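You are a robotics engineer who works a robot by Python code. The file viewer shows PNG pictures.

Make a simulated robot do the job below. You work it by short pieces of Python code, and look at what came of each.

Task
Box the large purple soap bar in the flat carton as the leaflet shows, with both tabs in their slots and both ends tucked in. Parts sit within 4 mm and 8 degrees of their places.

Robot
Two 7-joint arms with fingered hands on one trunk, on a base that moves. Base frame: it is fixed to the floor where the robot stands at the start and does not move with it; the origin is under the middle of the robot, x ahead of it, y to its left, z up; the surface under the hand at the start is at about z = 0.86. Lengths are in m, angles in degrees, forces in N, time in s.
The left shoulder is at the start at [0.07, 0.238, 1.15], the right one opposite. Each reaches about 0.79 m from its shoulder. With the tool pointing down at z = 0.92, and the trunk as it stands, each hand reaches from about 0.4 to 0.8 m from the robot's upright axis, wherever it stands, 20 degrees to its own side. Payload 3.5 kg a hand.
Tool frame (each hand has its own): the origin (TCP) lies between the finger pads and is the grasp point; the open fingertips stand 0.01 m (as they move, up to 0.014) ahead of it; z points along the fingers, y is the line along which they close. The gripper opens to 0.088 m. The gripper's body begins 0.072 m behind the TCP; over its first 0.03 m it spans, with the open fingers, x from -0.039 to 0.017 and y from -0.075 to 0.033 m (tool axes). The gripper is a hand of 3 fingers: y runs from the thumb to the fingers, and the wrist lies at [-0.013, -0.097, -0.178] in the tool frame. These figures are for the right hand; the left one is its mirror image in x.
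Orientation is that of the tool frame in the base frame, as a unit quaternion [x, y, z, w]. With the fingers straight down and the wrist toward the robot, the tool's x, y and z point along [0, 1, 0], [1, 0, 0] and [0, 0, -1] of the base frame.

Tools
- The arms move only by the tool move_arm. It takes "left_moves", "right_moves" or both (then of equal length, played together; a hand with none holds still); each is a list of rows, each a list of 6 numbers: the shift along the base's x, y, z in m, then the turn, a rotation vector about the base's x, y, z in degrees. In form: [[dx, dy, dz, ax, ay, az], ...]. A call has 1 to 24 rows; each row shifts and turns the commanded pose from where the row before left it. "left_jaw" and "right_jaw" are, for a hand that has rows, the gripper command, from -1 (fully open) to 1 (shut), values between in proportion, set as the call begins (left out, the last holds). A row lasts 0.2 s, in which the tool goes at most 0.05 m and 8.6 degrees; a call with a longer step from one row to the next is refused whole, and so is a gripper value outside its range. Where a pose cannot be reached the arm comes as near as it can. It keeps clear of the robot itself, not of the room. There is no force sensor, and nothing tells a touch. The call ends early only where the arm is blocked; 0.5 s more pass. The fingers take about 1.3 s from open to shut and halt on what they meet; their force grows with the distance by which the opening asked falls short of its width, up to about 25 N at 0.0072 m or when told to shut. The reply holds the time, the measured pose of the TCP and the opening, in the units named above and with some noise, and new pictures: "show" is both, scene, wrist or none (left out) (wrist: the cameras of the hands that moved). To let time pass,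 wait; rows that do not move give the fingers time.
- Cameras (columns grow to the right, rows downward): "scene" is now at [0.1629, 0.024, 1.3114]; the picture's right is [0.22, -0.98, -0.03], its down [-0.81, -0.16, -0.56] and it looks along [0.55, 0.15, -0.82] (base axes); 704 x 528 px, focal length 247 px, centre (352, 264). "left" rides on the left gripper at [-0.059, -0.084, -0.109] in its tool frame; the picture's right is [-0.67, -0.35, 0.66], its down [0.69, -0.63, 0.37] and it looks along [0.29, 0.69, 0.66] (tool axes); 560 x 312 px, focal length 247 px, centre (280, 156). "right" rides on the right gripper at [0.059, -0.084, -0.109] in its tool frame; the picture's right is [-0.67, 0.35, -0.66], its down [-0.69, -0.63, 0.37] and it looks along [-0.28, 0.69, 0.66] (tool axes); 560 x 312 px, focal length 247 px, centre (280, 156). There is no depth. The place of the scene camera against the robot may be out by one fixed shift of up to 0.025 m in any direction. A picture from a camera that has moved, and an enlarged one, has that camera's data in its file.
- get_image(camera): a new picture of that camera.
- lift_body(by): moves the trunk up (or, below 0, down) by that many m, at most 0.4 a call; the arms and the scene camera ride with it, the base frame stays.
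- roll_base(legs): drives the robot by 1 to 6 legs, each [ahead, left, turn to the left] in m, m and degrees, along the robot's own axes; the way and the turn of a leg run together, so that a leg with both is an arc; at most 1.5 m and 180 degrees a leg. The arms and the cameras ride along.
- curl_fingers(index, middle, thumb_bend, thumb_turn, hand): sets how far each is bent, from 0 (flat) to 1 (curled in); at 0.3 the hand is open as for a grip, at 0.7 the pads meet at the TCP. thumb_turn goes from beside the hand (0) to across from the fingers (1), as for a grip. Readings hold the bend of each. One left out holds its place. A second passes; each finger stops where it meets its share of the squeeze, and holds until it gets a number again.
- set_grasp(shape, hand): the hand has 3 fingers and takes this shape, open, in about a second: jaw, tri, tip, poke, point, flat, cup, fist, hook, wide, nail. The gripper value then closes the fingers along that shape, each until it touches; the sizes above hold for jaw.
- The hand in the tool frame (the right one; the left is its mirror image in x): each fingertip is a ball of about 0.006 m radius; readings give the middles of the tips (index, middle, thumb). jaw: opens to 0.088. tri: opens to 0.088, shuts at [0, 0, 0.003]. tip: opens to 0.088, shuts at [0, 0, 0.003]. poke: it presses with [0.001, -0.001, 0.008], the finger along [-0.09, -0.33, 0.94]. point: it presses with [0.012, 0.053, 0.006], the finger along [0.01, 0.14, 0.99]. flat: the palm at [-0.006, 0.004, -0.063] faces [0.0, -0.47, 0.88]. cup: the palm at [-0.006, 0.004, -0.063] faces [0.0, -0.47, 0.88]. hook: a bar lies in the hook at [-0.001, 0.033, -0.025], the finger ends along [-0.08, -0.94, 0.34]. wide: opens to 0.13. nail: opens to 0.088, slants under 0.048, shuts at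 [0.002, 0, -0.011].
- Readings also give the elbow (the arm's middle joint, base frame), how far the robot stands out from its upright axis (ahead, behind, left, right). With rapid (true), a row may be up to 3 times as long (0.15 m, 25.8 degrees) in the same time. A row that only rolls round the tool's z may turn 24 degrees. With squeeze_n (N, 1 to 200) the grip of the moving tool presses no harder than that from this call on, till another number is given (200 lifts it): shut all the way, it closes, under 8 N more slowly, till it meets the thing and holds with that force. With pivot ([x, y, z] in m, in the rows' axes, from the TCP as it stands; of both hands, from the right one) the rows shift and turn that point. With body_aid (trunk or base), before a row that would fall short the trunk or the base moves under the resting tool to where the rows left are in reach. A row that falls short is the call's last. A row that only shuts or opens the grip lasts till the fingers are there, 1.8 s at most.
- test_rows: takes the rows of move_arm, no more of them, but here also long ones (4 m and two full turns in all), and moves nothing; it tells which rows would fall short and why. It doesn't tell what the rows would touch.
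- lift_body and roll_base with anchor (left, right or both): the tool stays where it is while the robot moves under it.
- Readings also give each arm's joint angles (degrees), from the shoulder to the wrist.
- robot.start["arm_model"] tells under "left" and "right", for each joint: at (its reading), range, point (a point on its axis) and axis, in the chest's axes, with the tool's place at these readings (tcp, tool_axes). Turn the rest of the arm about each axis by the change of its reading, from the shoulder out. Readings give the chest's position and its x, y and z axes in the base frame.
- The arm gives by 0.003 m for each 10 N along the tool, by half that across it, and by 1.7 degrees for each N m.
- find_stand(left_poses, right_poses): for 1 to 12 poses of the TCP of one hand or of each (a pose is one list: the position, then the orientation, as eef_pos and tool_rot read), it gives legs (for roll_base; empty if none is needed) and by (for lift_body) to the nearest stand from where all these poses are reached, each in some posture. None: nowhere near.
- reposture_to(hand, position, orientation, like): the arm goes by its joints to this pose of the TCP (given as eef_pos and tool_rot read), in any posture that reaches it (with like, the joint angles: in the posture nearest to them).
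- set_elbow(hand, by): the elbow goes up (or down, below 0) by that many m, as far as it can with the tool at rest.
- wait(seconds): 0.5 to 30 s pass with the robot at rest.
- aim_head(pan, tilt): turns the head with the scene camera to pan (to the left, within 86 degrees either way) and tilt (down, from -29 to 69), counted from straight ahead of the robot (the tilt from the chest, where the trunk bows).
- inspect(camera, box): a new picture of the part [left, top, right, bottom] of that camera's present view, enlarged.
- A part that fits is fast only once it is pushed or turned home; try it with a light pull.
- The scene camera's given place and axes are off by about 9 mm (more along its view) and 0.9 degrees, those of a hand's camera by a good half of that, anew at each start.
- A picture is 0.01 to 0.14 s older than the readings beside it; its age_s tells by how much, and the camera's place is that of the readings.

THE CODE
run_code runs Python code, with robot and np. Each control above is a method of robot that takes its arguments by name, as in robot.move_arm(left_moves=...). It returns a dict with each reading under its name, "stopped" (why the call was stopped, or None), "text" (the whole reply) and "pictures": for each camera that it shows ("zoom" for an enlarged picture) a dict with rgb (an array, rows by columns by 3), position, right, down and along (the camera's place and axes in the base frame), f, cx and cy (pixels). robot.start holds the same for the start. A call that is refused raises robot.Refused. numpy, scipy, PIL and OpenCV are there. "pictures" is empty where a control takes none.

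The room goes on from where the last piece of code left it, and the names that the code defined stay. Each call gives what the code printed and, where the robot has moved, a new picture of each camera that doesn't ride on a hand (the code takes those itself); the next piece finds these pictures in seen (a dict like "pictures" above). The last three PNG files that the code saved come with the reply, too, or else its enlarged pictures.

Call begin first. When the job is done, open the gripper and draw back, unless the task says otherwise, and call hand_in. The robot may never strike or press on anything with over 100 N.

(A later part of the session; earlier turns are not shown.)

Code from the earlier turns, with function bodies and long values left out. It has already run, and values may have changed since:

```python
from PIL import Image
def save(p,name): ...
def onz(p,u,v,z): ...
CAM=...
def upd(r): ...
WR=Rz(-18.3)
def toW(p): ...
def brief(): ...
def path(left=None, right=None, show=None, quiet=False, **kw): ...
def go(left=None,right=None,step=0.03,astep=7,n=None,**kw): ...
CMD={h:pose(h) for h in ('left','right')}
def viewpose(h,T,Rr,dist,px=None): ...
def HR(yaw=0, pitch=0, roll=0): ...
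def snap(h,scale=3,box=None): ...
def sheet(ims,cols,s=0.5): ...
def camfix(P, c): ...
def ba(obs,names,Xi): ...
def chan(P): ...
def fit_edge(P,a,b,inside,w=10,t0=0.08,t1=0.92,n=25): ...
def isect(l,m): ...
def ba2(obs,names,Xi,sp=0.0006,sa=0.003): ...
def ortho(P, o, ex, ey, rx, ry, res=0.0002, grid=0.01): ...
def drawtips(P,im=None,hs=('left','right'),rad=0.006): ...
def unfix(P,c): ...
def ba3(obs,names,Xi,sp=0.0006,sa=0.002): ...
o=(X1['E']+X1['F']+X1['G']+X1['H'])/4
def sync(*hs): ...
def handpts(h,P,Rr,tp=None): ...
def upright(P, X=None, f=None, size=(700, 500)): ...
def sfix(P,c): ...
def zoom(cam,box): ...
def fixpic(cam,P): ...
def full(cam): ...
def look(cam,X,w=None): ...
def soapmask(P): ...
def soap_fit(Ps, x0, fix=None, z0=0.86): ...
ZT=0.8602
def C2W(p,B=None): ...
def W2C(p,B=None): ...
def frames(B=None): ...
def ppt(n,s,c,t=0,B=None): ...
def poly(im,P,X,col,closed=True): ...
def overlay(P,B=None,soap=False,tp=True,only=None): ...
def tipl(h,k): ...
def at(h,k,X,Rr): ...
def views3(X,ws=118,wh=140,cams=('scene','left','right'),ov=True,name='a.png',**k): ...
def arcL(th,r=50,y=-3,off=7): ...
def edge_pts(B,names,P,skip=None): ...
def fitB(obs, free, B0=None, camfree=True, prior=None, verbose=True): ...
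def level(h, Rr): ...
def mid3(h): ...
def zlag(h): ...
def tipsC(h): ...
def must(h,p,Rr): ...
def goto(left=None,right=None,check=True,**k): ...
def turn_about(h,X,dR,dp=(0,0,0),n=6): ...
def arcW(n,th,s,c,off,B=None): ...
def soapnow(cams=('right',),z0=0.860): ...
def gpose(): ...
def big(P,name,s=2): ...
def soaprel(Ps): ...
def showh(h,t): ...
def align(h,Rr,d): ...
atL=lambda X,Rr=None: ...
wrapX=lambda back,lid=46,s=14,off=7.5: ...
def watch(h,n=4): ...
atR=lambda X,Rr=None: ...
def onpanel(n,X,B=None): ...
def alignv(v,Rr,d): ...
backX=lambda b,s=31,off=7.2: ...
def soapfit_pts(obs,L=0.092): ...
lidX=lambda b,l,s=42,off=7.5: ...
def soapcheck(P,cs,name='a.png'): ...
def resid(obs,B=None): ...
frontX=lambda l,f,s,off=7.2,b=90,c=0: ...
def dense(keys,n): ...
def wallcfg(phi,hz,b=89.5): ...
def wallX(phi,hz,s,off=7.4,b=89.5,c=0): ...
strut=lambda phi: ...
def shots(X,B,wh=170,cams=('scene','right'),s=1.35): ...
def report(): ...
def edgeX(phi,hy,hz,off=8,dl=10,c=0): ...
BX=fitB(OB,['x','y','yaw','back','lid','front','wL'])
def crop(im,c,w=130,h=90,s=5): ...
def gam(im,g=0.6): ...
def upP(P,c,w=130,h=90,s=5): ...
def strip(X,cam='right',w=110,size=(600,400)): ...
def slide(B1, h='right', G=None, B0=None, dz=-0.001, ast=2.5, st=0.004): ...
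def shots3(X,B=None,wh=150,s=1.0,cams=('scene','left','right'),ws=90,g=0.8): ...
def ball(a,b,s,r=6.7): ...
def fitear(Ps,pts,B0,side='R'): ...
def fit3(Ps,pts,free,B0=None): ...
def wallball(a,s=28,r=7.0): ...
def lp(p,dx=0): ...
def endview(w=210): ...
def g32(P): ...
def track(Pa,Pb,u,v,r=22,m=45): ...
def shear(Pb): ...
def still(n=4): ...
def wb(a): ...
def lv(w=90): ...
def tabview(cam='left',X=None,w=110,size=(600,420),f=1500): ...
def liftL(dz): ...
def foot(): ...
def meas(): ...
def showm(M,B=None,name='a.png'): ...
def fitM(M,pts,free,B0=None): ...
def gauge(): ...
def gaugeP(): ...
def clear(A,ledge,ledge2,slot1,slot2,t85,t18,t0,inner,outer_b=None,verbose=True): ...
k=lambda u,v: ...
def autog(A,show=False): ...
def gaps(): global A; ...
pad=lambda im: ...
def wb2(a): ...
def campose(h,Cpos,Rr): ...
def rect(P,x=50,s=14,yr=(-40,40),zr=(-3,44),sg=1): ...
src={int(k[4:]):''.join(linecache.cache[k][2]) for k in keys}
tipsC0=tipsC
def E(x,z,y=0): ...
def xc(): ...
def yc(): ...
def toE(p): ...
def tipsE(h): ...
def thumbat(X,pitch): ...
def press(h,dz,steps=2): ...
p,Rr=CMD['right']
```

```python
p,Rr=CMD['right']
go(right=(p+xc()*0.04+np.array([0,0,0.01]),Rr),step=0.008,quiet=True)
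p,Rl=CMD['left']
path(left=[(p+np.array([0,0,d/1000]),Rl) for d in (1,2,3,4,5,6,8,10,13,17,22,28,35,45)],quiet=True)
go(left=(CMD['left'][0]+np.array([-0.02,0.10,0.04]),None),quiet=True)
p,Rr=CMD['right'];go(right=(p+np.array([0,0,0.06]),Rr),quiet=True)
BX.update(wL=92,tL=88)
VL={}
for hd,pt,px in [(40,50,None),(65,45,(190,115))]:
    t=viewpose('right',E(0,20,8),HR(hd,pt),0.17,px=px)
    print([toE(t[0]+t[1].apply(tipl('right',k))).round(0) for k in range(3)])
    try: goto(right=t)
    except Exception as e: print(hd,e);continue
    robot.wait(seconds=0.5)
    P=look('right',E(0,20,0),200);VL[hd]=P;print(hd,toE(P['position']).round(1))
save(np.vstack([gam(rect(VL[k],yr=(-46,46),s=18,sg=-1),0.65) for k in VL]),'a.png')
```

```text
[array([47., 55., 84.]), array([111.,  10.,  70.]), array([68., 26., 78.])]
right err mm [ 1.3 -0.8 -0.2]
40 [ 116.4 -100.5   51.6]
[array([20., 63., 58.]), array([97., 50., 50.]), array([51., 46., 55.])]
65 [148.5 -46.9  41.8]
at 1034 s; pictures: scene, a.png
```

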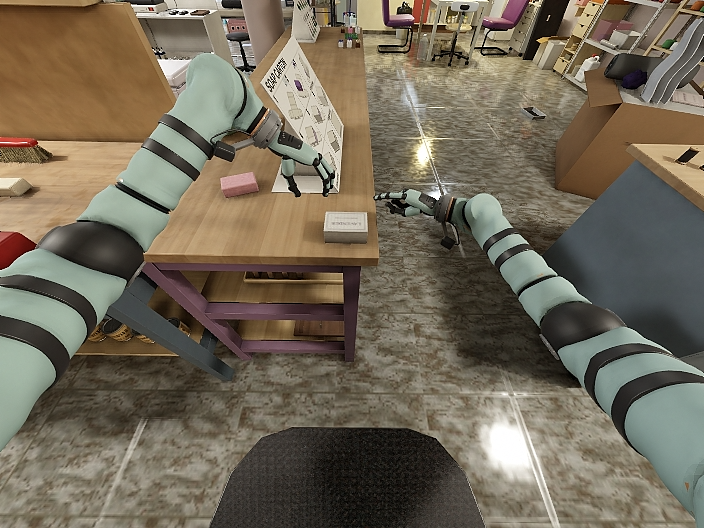

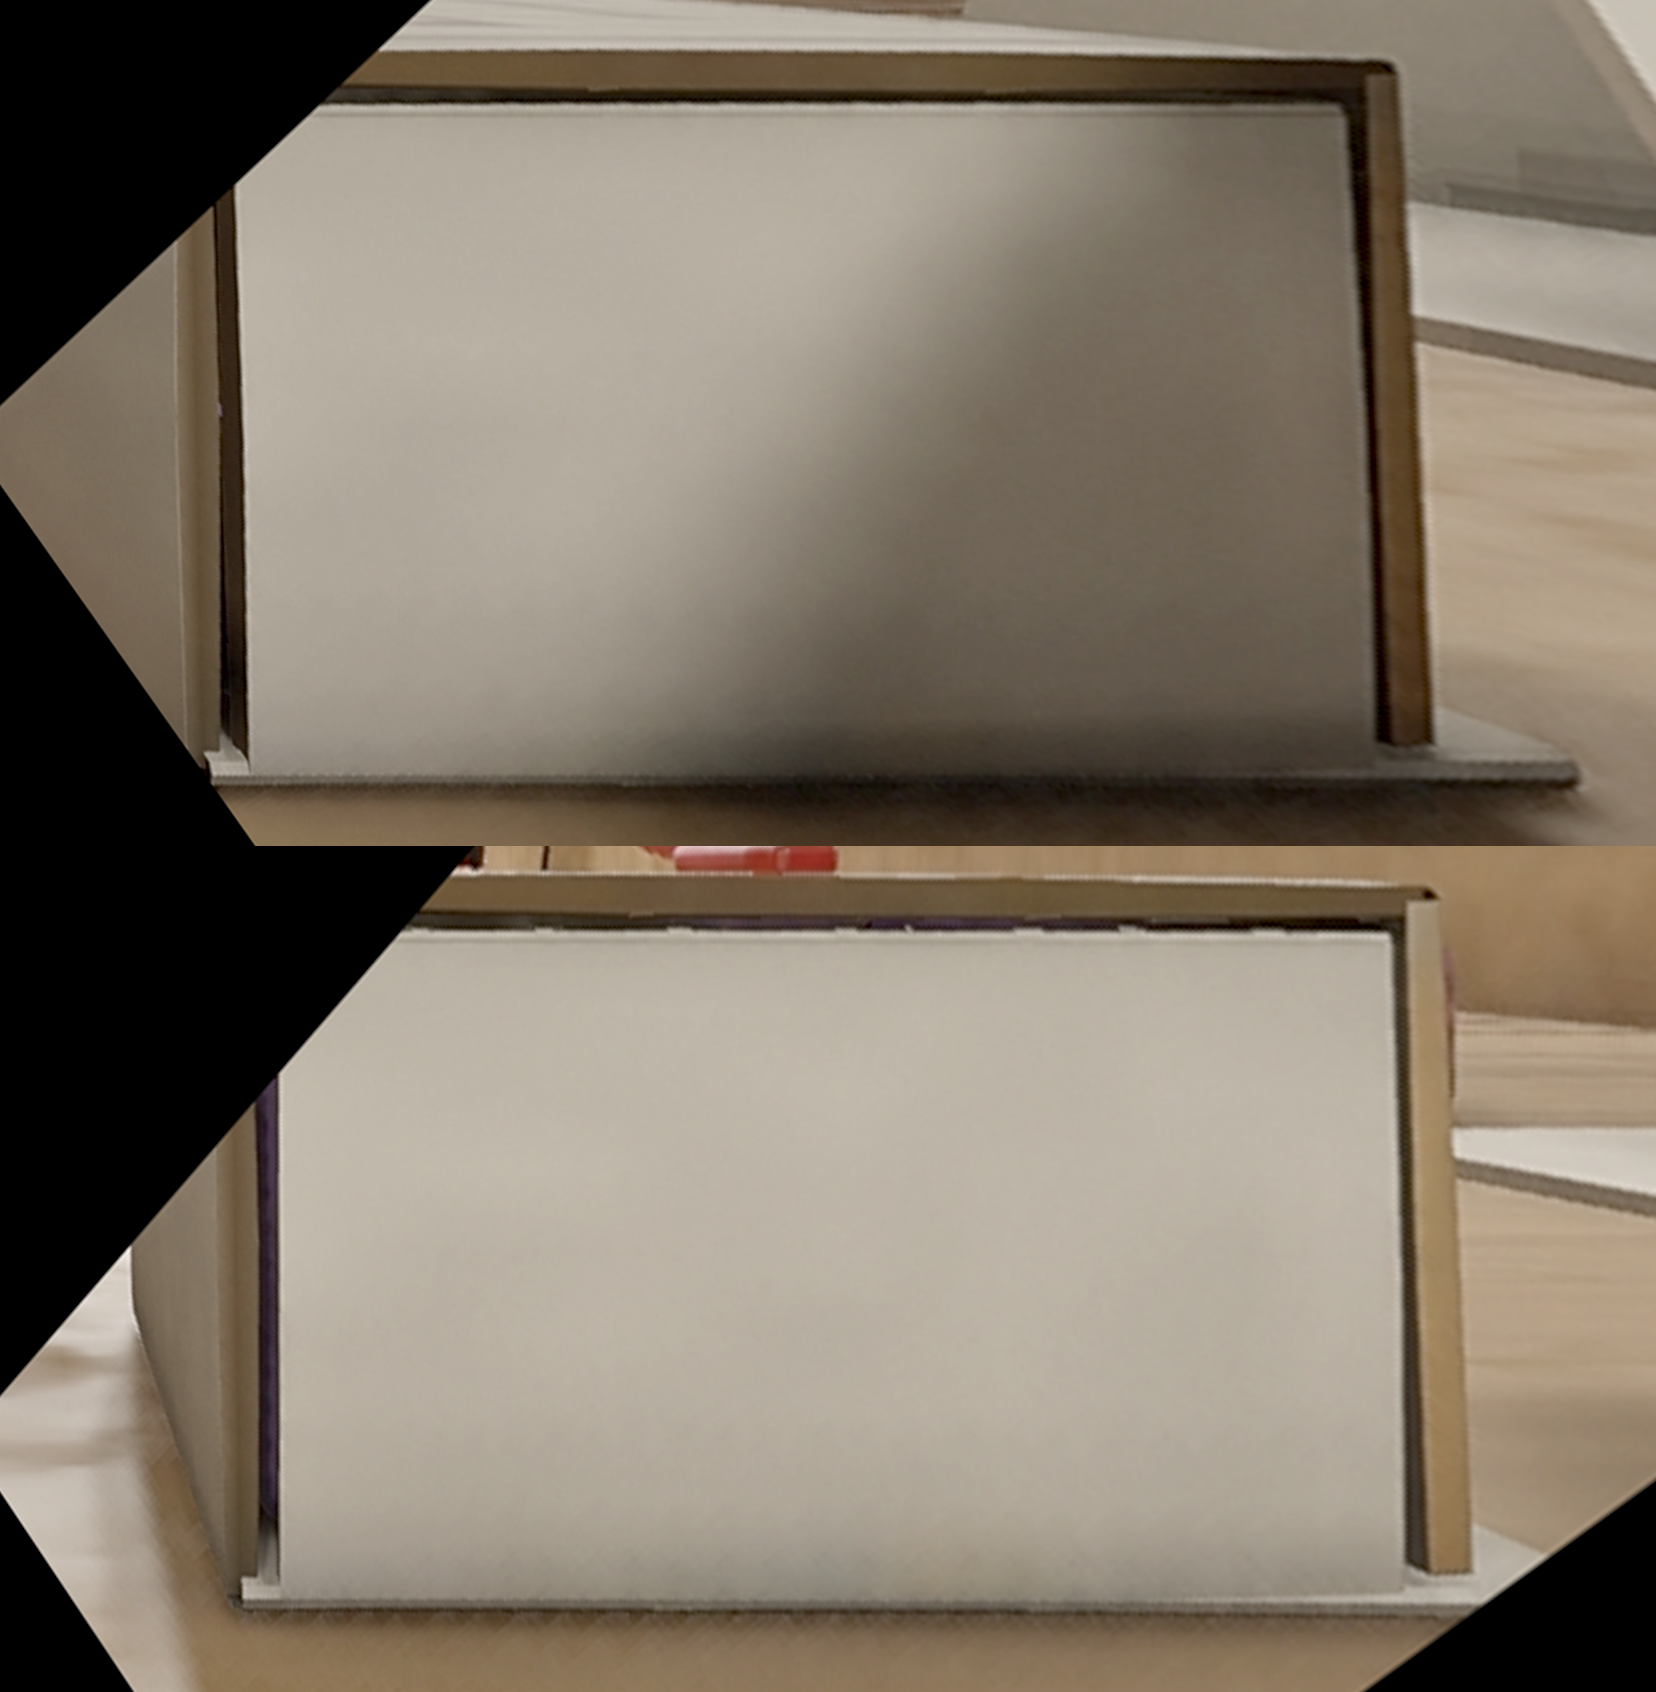

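```python
BX['wL']=92.2
for k,v in src.items():
    for l in v.split('\n'):
        if ('BX=' in l or 'BX.update(x' in l or 'BX =' in l) and k<120: print(k,l[:200])
print(list(robot.start['pictures'].keys()))
P0=robot.start['pictures']['scene']
save(np.hstack([P0['rgb'],full('scene')['rgb']]),'a.png')
print(src[1][:800])
```

```text
33 BX=dict(x=o[0],y=o[1],yaw=-3.8,back=0,lid=0,front=0,wR=0,tR=0,wL=0,tL=0)
40 BX=fitB([(Sc,2,[('base',-42,50.7,1,945,228),('base',-42,-50.7,1,916,645),('base',33,-50.7,1,505,612),('base',-35.2,-13,1,892,476),('base',-31.2,-37,1,862,577),('base',-35.2,37,1,908,277),('tL',24,19,1
42 BX.update(x=BX['x']-0.05,y=BX['y']+0.03)
43 BX=fitB([(Sc,1,[('front',38,-50,1,62,324),('front',38,50,1,131,143),('base',-42,-50.7,1,584,360),('base',-42,50.7,1,599,170)])],['x','y','yaw'])
47 BX=fitB([(Ps['scene'],1,[('front',38,50,1,129,181),('base',-42,-50.7,1,536,389),('base',-42,50.7,1,561,224),('base',-31.2,-37,1,516,361)])],['x','y','yaw'])
48 BX=fitB([(Ps['scene'],1,[('front',38,50,1,132,161),('base',-42,-50.7,1,540,372),('base',-42,50.7,1,567,205),('base',-31.2,-37,1,521,343)])],['x','y','yaw'])
51 BX=fitB([(Sb,1,[('front',38,50,1,968-704,126),('front',38,-50,1,880-704,298),('lid',0,-50,1,1122-704,422),('base',-31.2,-37,1,1367-704,425),('base',-35.2,-13,1,1384-704,383)])],['x','y','yaw','lid'],d
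54 BX=fitB([(Sb,1,[('front',38,50,1,119,103),('front',38,-50,1,68,275),('lid',0,-50,1,304,378),('lid',0,50,1,328,212),('base',-42,-50.7,1,574,382),('base',-42,50.7,1,572,212),('tR',24,19,1,447,126),('tR'
65 BX=fitB([(S1,2,[('base',-42,-50.7,1,1039,815),('base',-35.2,-37,1,1004,754),('base',-31.2,-37,1,982,754),('tR',24,19,1,742,250),('tR',24,-19,1,910,249),('lid',0,50,1,492,389),('lid',0,-50,1,453,763),(
69 BX=fitB([(S2,2,[('base',-42,-50.7,1,1207,836),('base',-42,50.7,1,1131,463),('base',-35.2,-37,1,1162,779),('base',-31.2,37,1,1090,512),('tR',24,19,1,820,299),('tR',24,-19,1,990,285),('lid',0,50,1,593,4
73 BX=fitB([(S2,2,[('base',-42,-50.7,1,1193,795),('base',-42,50.7,1,1094,426),('base',-35.2,-37,1,1145,739),('base',-35.2,37,1,1075,473),('tR',24,19,1,777,269),('tR',24,-19,1,943,252),('lid',0,50,1,566,4
75 BX=fitB([(Ps['scene'],1,[('base',-42,-50.7,1,590,399),('front',38,-50,1,411,171),('lid',0,-50,-1,319,386),('lid',0,50,-1,291,197),('tL',24,-19,1,571,424)]),
79 BX=fitB([(S2,2,[('base',-42,-50.7,1,992,817),('base',-42,50.7,1,869,452),('base',-35.2,-37,1,941,764),('base',-35.2,37,1,853,501),('tR',24,-19,1,708,284),('lid',0,50,-1,398,411),('lid',0,-50,-1,477,78
83 BX=fitB([(S2,2,[('base',-42,-50.7,1,935,803),('base',-35.2,-37,1,885,752),('lid',0,50,-1,469,352),('lid',0,-50,-1,564,724),('front',38,-50,-1,1114,523),('front',38,50,-1,962,166),('tL',24,19,1,628,908
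89 BX=fitB(OB,['x','y','yaw','back','lid','front','wL'],dict(BX,back=92,lid=92,front=45));resid(OB)
92 BX=fitB(OB,['x','y','yaw','back','lid','front','wL'],dict(BX,back=88,lid=85,front=30))
95 BX=fitB(OB,['x','y','yaw','back','lid','front','wL'],dict(BX,y=BX['y']-0.009));report()
99 BX=fitB(OB,['x','y','yaw','back','lid','front','wL'],dict(BX,y=BX['y']-0.003,back=85,lid=90,front=85));report();resid(OB)
101 BX=fitB(OB,['x','y','yaw','back','lid','front','wL']);report()
103 BX=fitB(OB,['x','y','yaw','back','lid','front','wL']);report()
117 BX.update(x=-0.0087,y=-0.0426,yaw=13.2,back=84.8,lid=95.2,front=85)
['scene', 'right', 'left']
print(robot.start.keys())
print(robot.start['pictures']['scene'].keys())
for k,v in robot.start['pictures']['scene'].items():
    if k!='rgb': print(k,v)
r=robot.inspect(camera='scene',box=[340,20,490,230])
r=robot.inspect(camera='scene',box=[250,180,430,310])
print(robot.start['arm_model'])
at 1034 s; pictures: a.png
```

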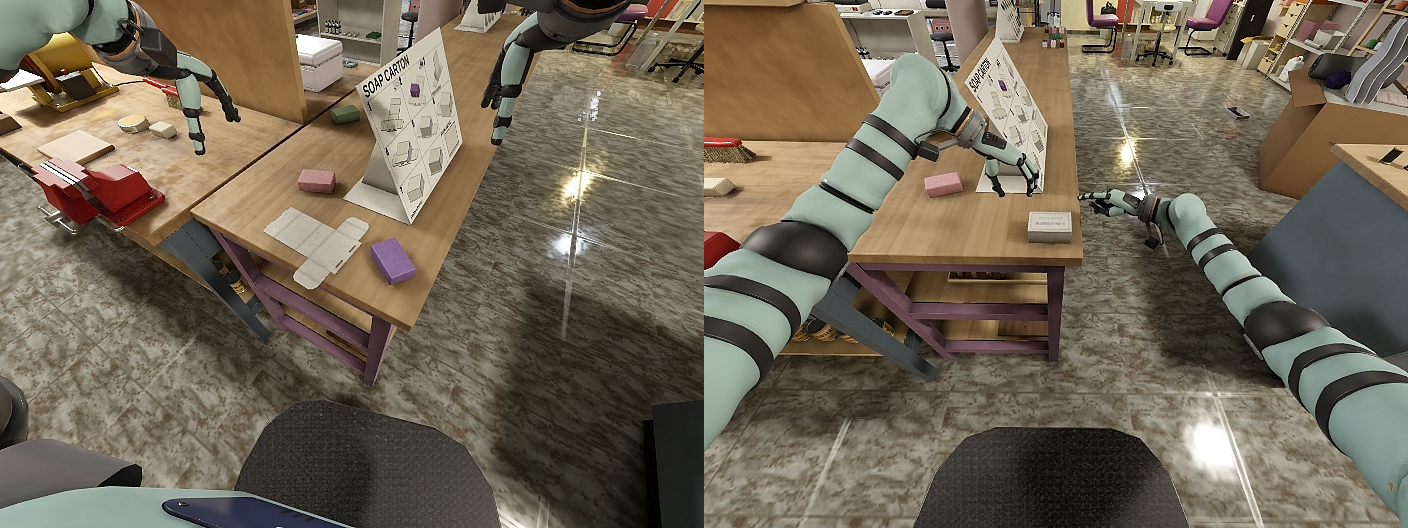

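```python
P0w=dict(P0,position=toW(P0['position']),right=WR.inv().apply(P0['right']),down=WR.inv().apply(P0['down']),along=WR.inv().apply(P0['along']))
print('orig base centre',onz(P0w,331,253,ZT).round(3), o if 'o' in globals() else None)
p,Rr=CMD['right'];go(right=(p+xc()*0.08+np.array([-0.04,0,0.04]),Rr),quiet=True)
goto(right=(np.array([-0.02,-0.36,0.97]),HR(50,25)))
RG=HR(BX['yaw']-90,0);PG=C2W([0,0.6,36.5])
goto(left=(PG+[0,0.02,0.09],RG))
go(left=(None,None),n=5,left_jaw=-1.0,quiet=True)
goto(left=(PG+[0,0,0.035],RG));print(tipsC0('left'))
Ps=shots3(C2W([0,0,30]),BX,wh=220,ws=110)
```

```text
orig base centre [0.022 0.005 0.86 ] [ 0.0227 -0.0076  0.8623]
left err mm [-1.3  1.7  0.4]
left err mm [ 2.5 -1.3 -0.2]
[[-6.1, -50.4, 69.6], [9.5, -50.3, 67.7], [-1.1, 48.4, 69.8]]
at 1047 s; pictures: scene, a.png
```

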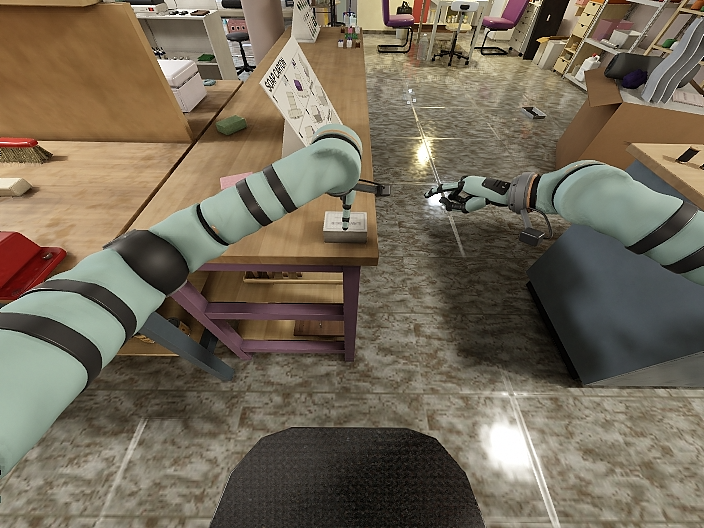

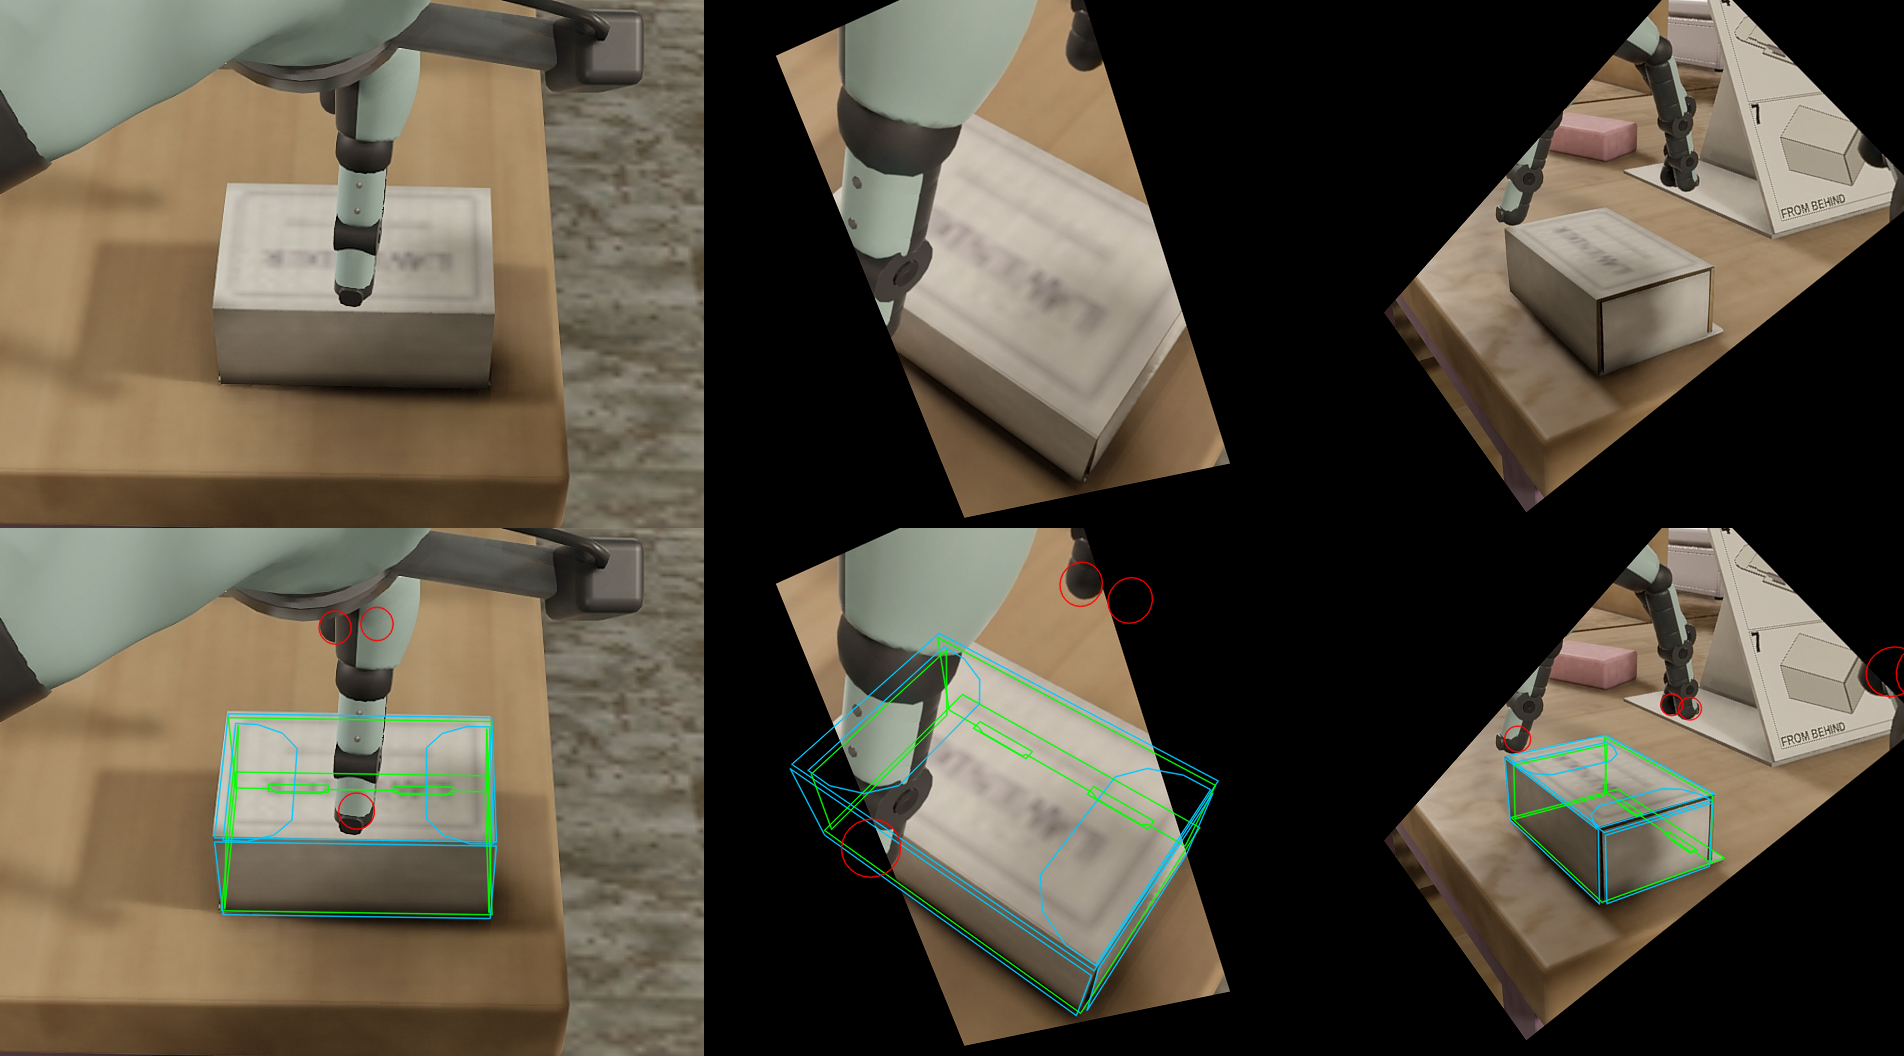

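```python
goto(left=(C2W([0,0.2,37.0]),RG),step=0.008);print(tipsC0('left'))
r=go(left=(None,None),n=1,left_jaw=1.0,squeeze_n=6)
r=go(left=(None,None),n=8)
print(tipsC0('left'))
slide(dict(x=0.024,y=-0.10,yaw=60),h='left',dz=-0.0005)
print(tipsC0('left'),zlag('left'))
slide(dict(x=0.024,y=-0.010,yaw=-3),h='left',dz=0)
print(tipsC0('left'),zlag('left'))
Ps=shots3(C2W([0,0,25]),BX,wh=200,ws=130)
```

```text
[[-5.0, -48.9, 35.0], [10.6, -48.9, 33.3], [0.9, 49.9, 36.4]]
[[-5.6, -37.9, 32.4], [8.9, -38.1, 33.3], [-0.1, 40.5, 34.4]]
[[-4.7, -36.9, 31.4], [8.8, -36.2, 32.9], [2.5, 41.9, 33.1]] [ 0.2  0.9 -0.4]
[[-6.1, -35.4, 32.2], [8.3, -35.7, 33.2], [0.6, 42.5, 32.4]] [-1.   1.  -0.8]
at 1061 s; pictures: scene, a.png
```

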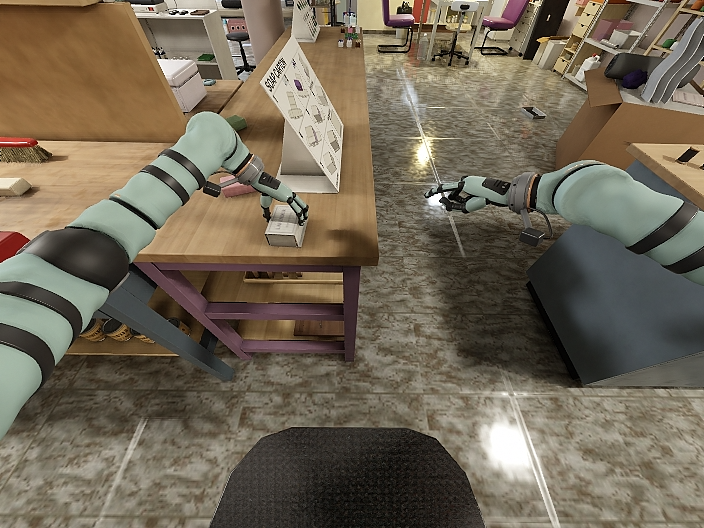

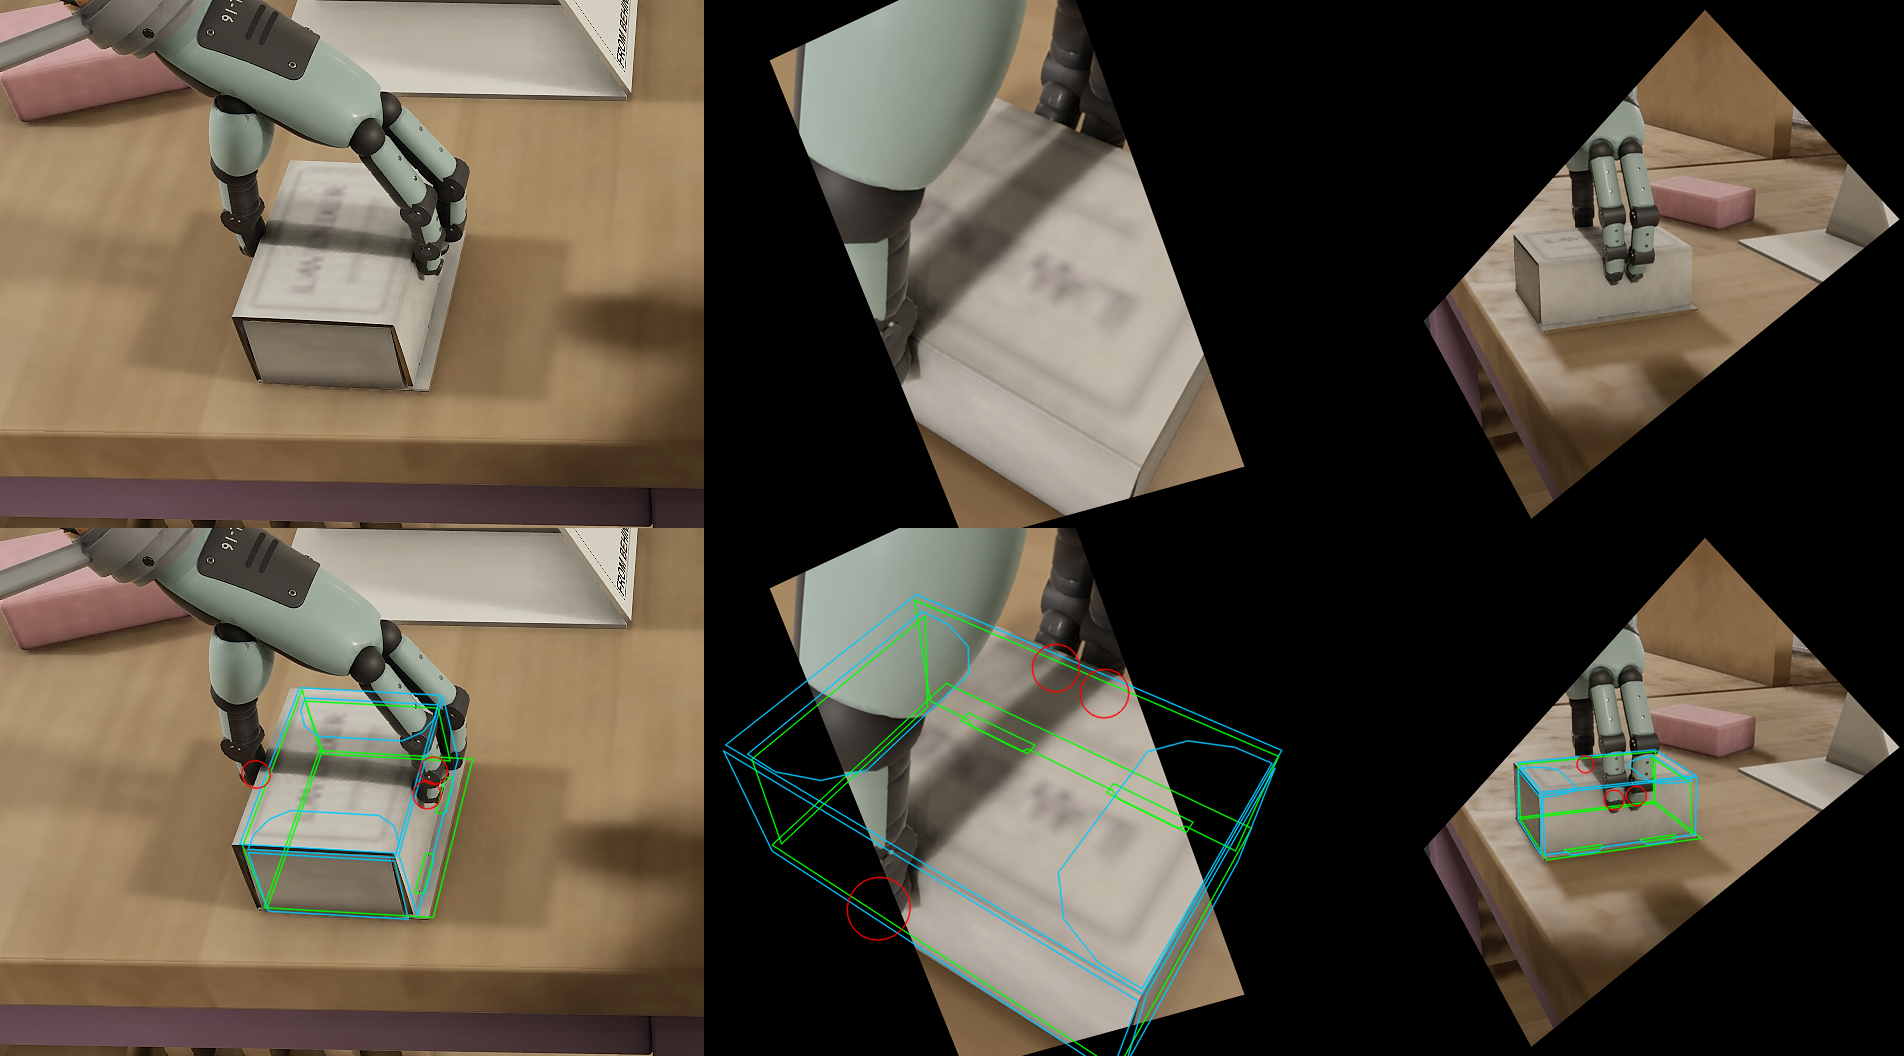

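```python
go(left=(None,None),n=6,left_jaw=-1.0,quiet=True)
go(left=(CMD['left'][0]+[0,0,0.06],None),step=0.01,quiet=True)
goto(left=(np.array([-0.06,0.14,1.02]),HR(-50,10)))
BX.update(y=BX['y']+0.0028,yaw=-2.5)
t=viewpose('right',C2W([0,-35,8]),HR(60,35),0.17,px=(170,125))
print([W2C(t[0]+t[1].apply(tipl('right',k))).round(0) for k in range(3)],W2C(t[0]+t[1].apply(CAM['right']['p'])))
goto(right=(t[0]+[0,-0.03,0.05],t[1]));goto(right=t);robot.wait(seconds=0.5)
X=C2W([0,-35,12]);P=look('right',X,260);Q=upright(P,X,f=1350,size=(950,600));Q['rgb']=gam(Q['rgb'],0.8)
S=look('scene',C2W([0,0,20]),100)
pad=lambda im:np.pad(im,((0,600-im.shape[0]),(0,0),(0,0)))
save(np.vstack([np.hstack([Q['rgb'],pad(S['rgb'])]),np.hstack([overlay(Q,only=['base','front'],tp=False),pad(overlay(S,tp=False))])]),'a.png')
```

```text
left err mm [ 1.2 -0.3  0.4]
[array([ 64., -49.,  58.]), array([  46., -126.,   63.]), array([ 45., -79.,  60.])] [ -58.5846 -182.668    68.5144]
right err mm [-2.1  1.8  0.5]
right err mm [-1.8 -2.7 -0.2]
at 1079 s; pictures: scene, a.png
```

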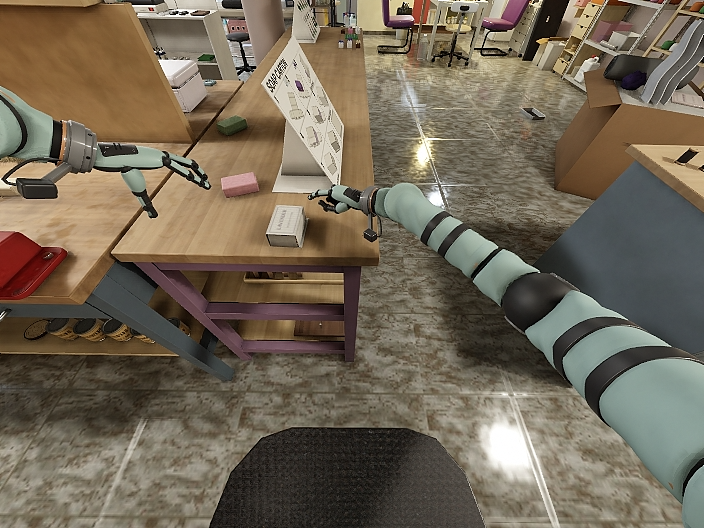

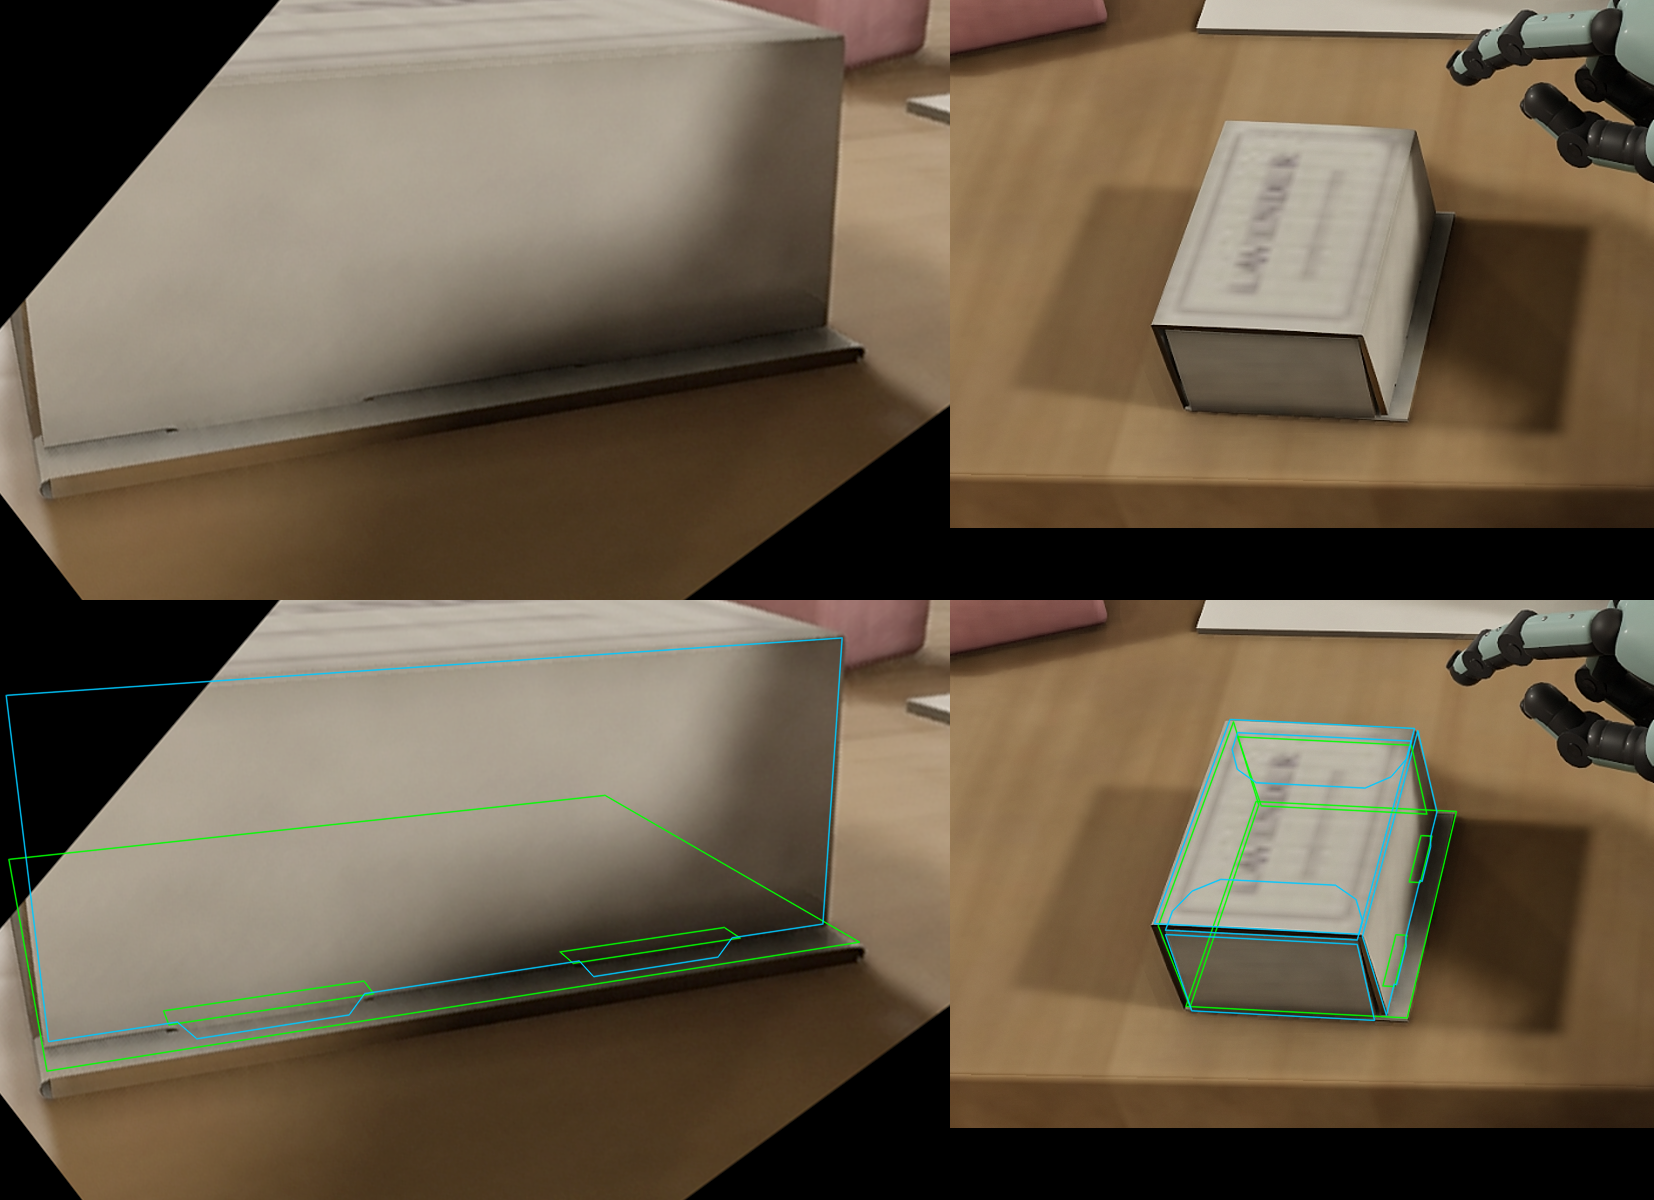

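```python
go(right=(CMD['right'][0]+[-0.02,-0.06,0.08],None),quiet=True)
goto(right=(np.array([-0.08,-0.32,1.03]),HR(45,10)))
upd(robot.set_grasp(shape='jaw',hand='right'))
go(left=(None,None),right=(None,None),n=5,left_jaw=-1.0,right_jaw=-1.0,quiet=True)
upd(robot.wait(seconds=10));brief()
S2=look('scene',C2W([0,0,20]),100)
save(np.hstack([S['rgb'],S2['rgb']]),'a.png')
```

```text
right err mm [ 0.7 -1.3  0.1]
left [-0.0593  0.1401  1.0216] z [ 0.11 -0.13 -0.98] y [ 0.63 -0.75  0.17] w 0.0828 q [40, 76, -15, 102, 122, -75, -4]
right [-0.0792 -0.3212  1.0301] z [ 0.12  0.12 -0.98] y [0.7  0.69 0.17] w 0.0813 q [67, 76, -47, 122, 95, -60, 37]
t 1095.8 stopped None
at 1096 s; pictures: scene, a.png
```

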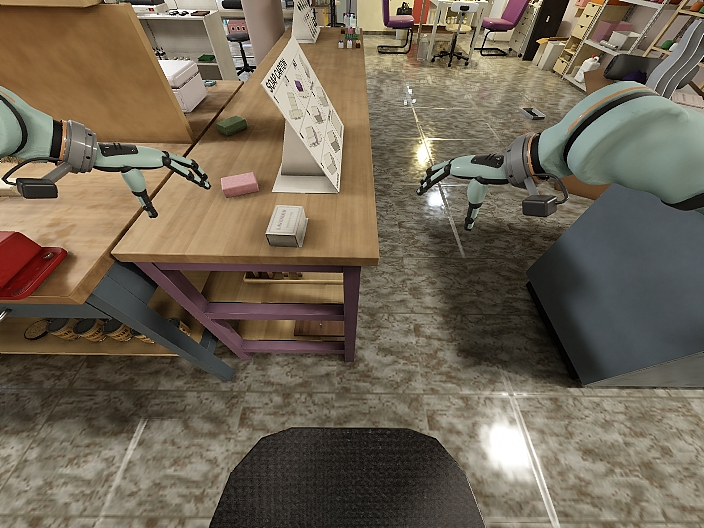

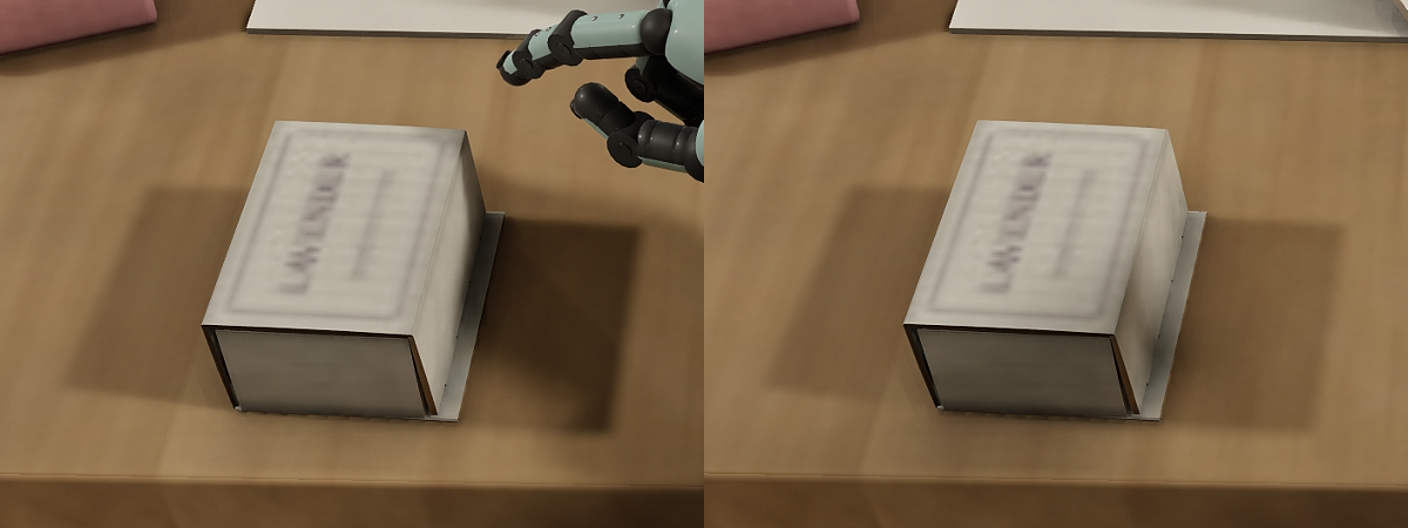

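Request:
hand_in()

```text
Handed in.
```

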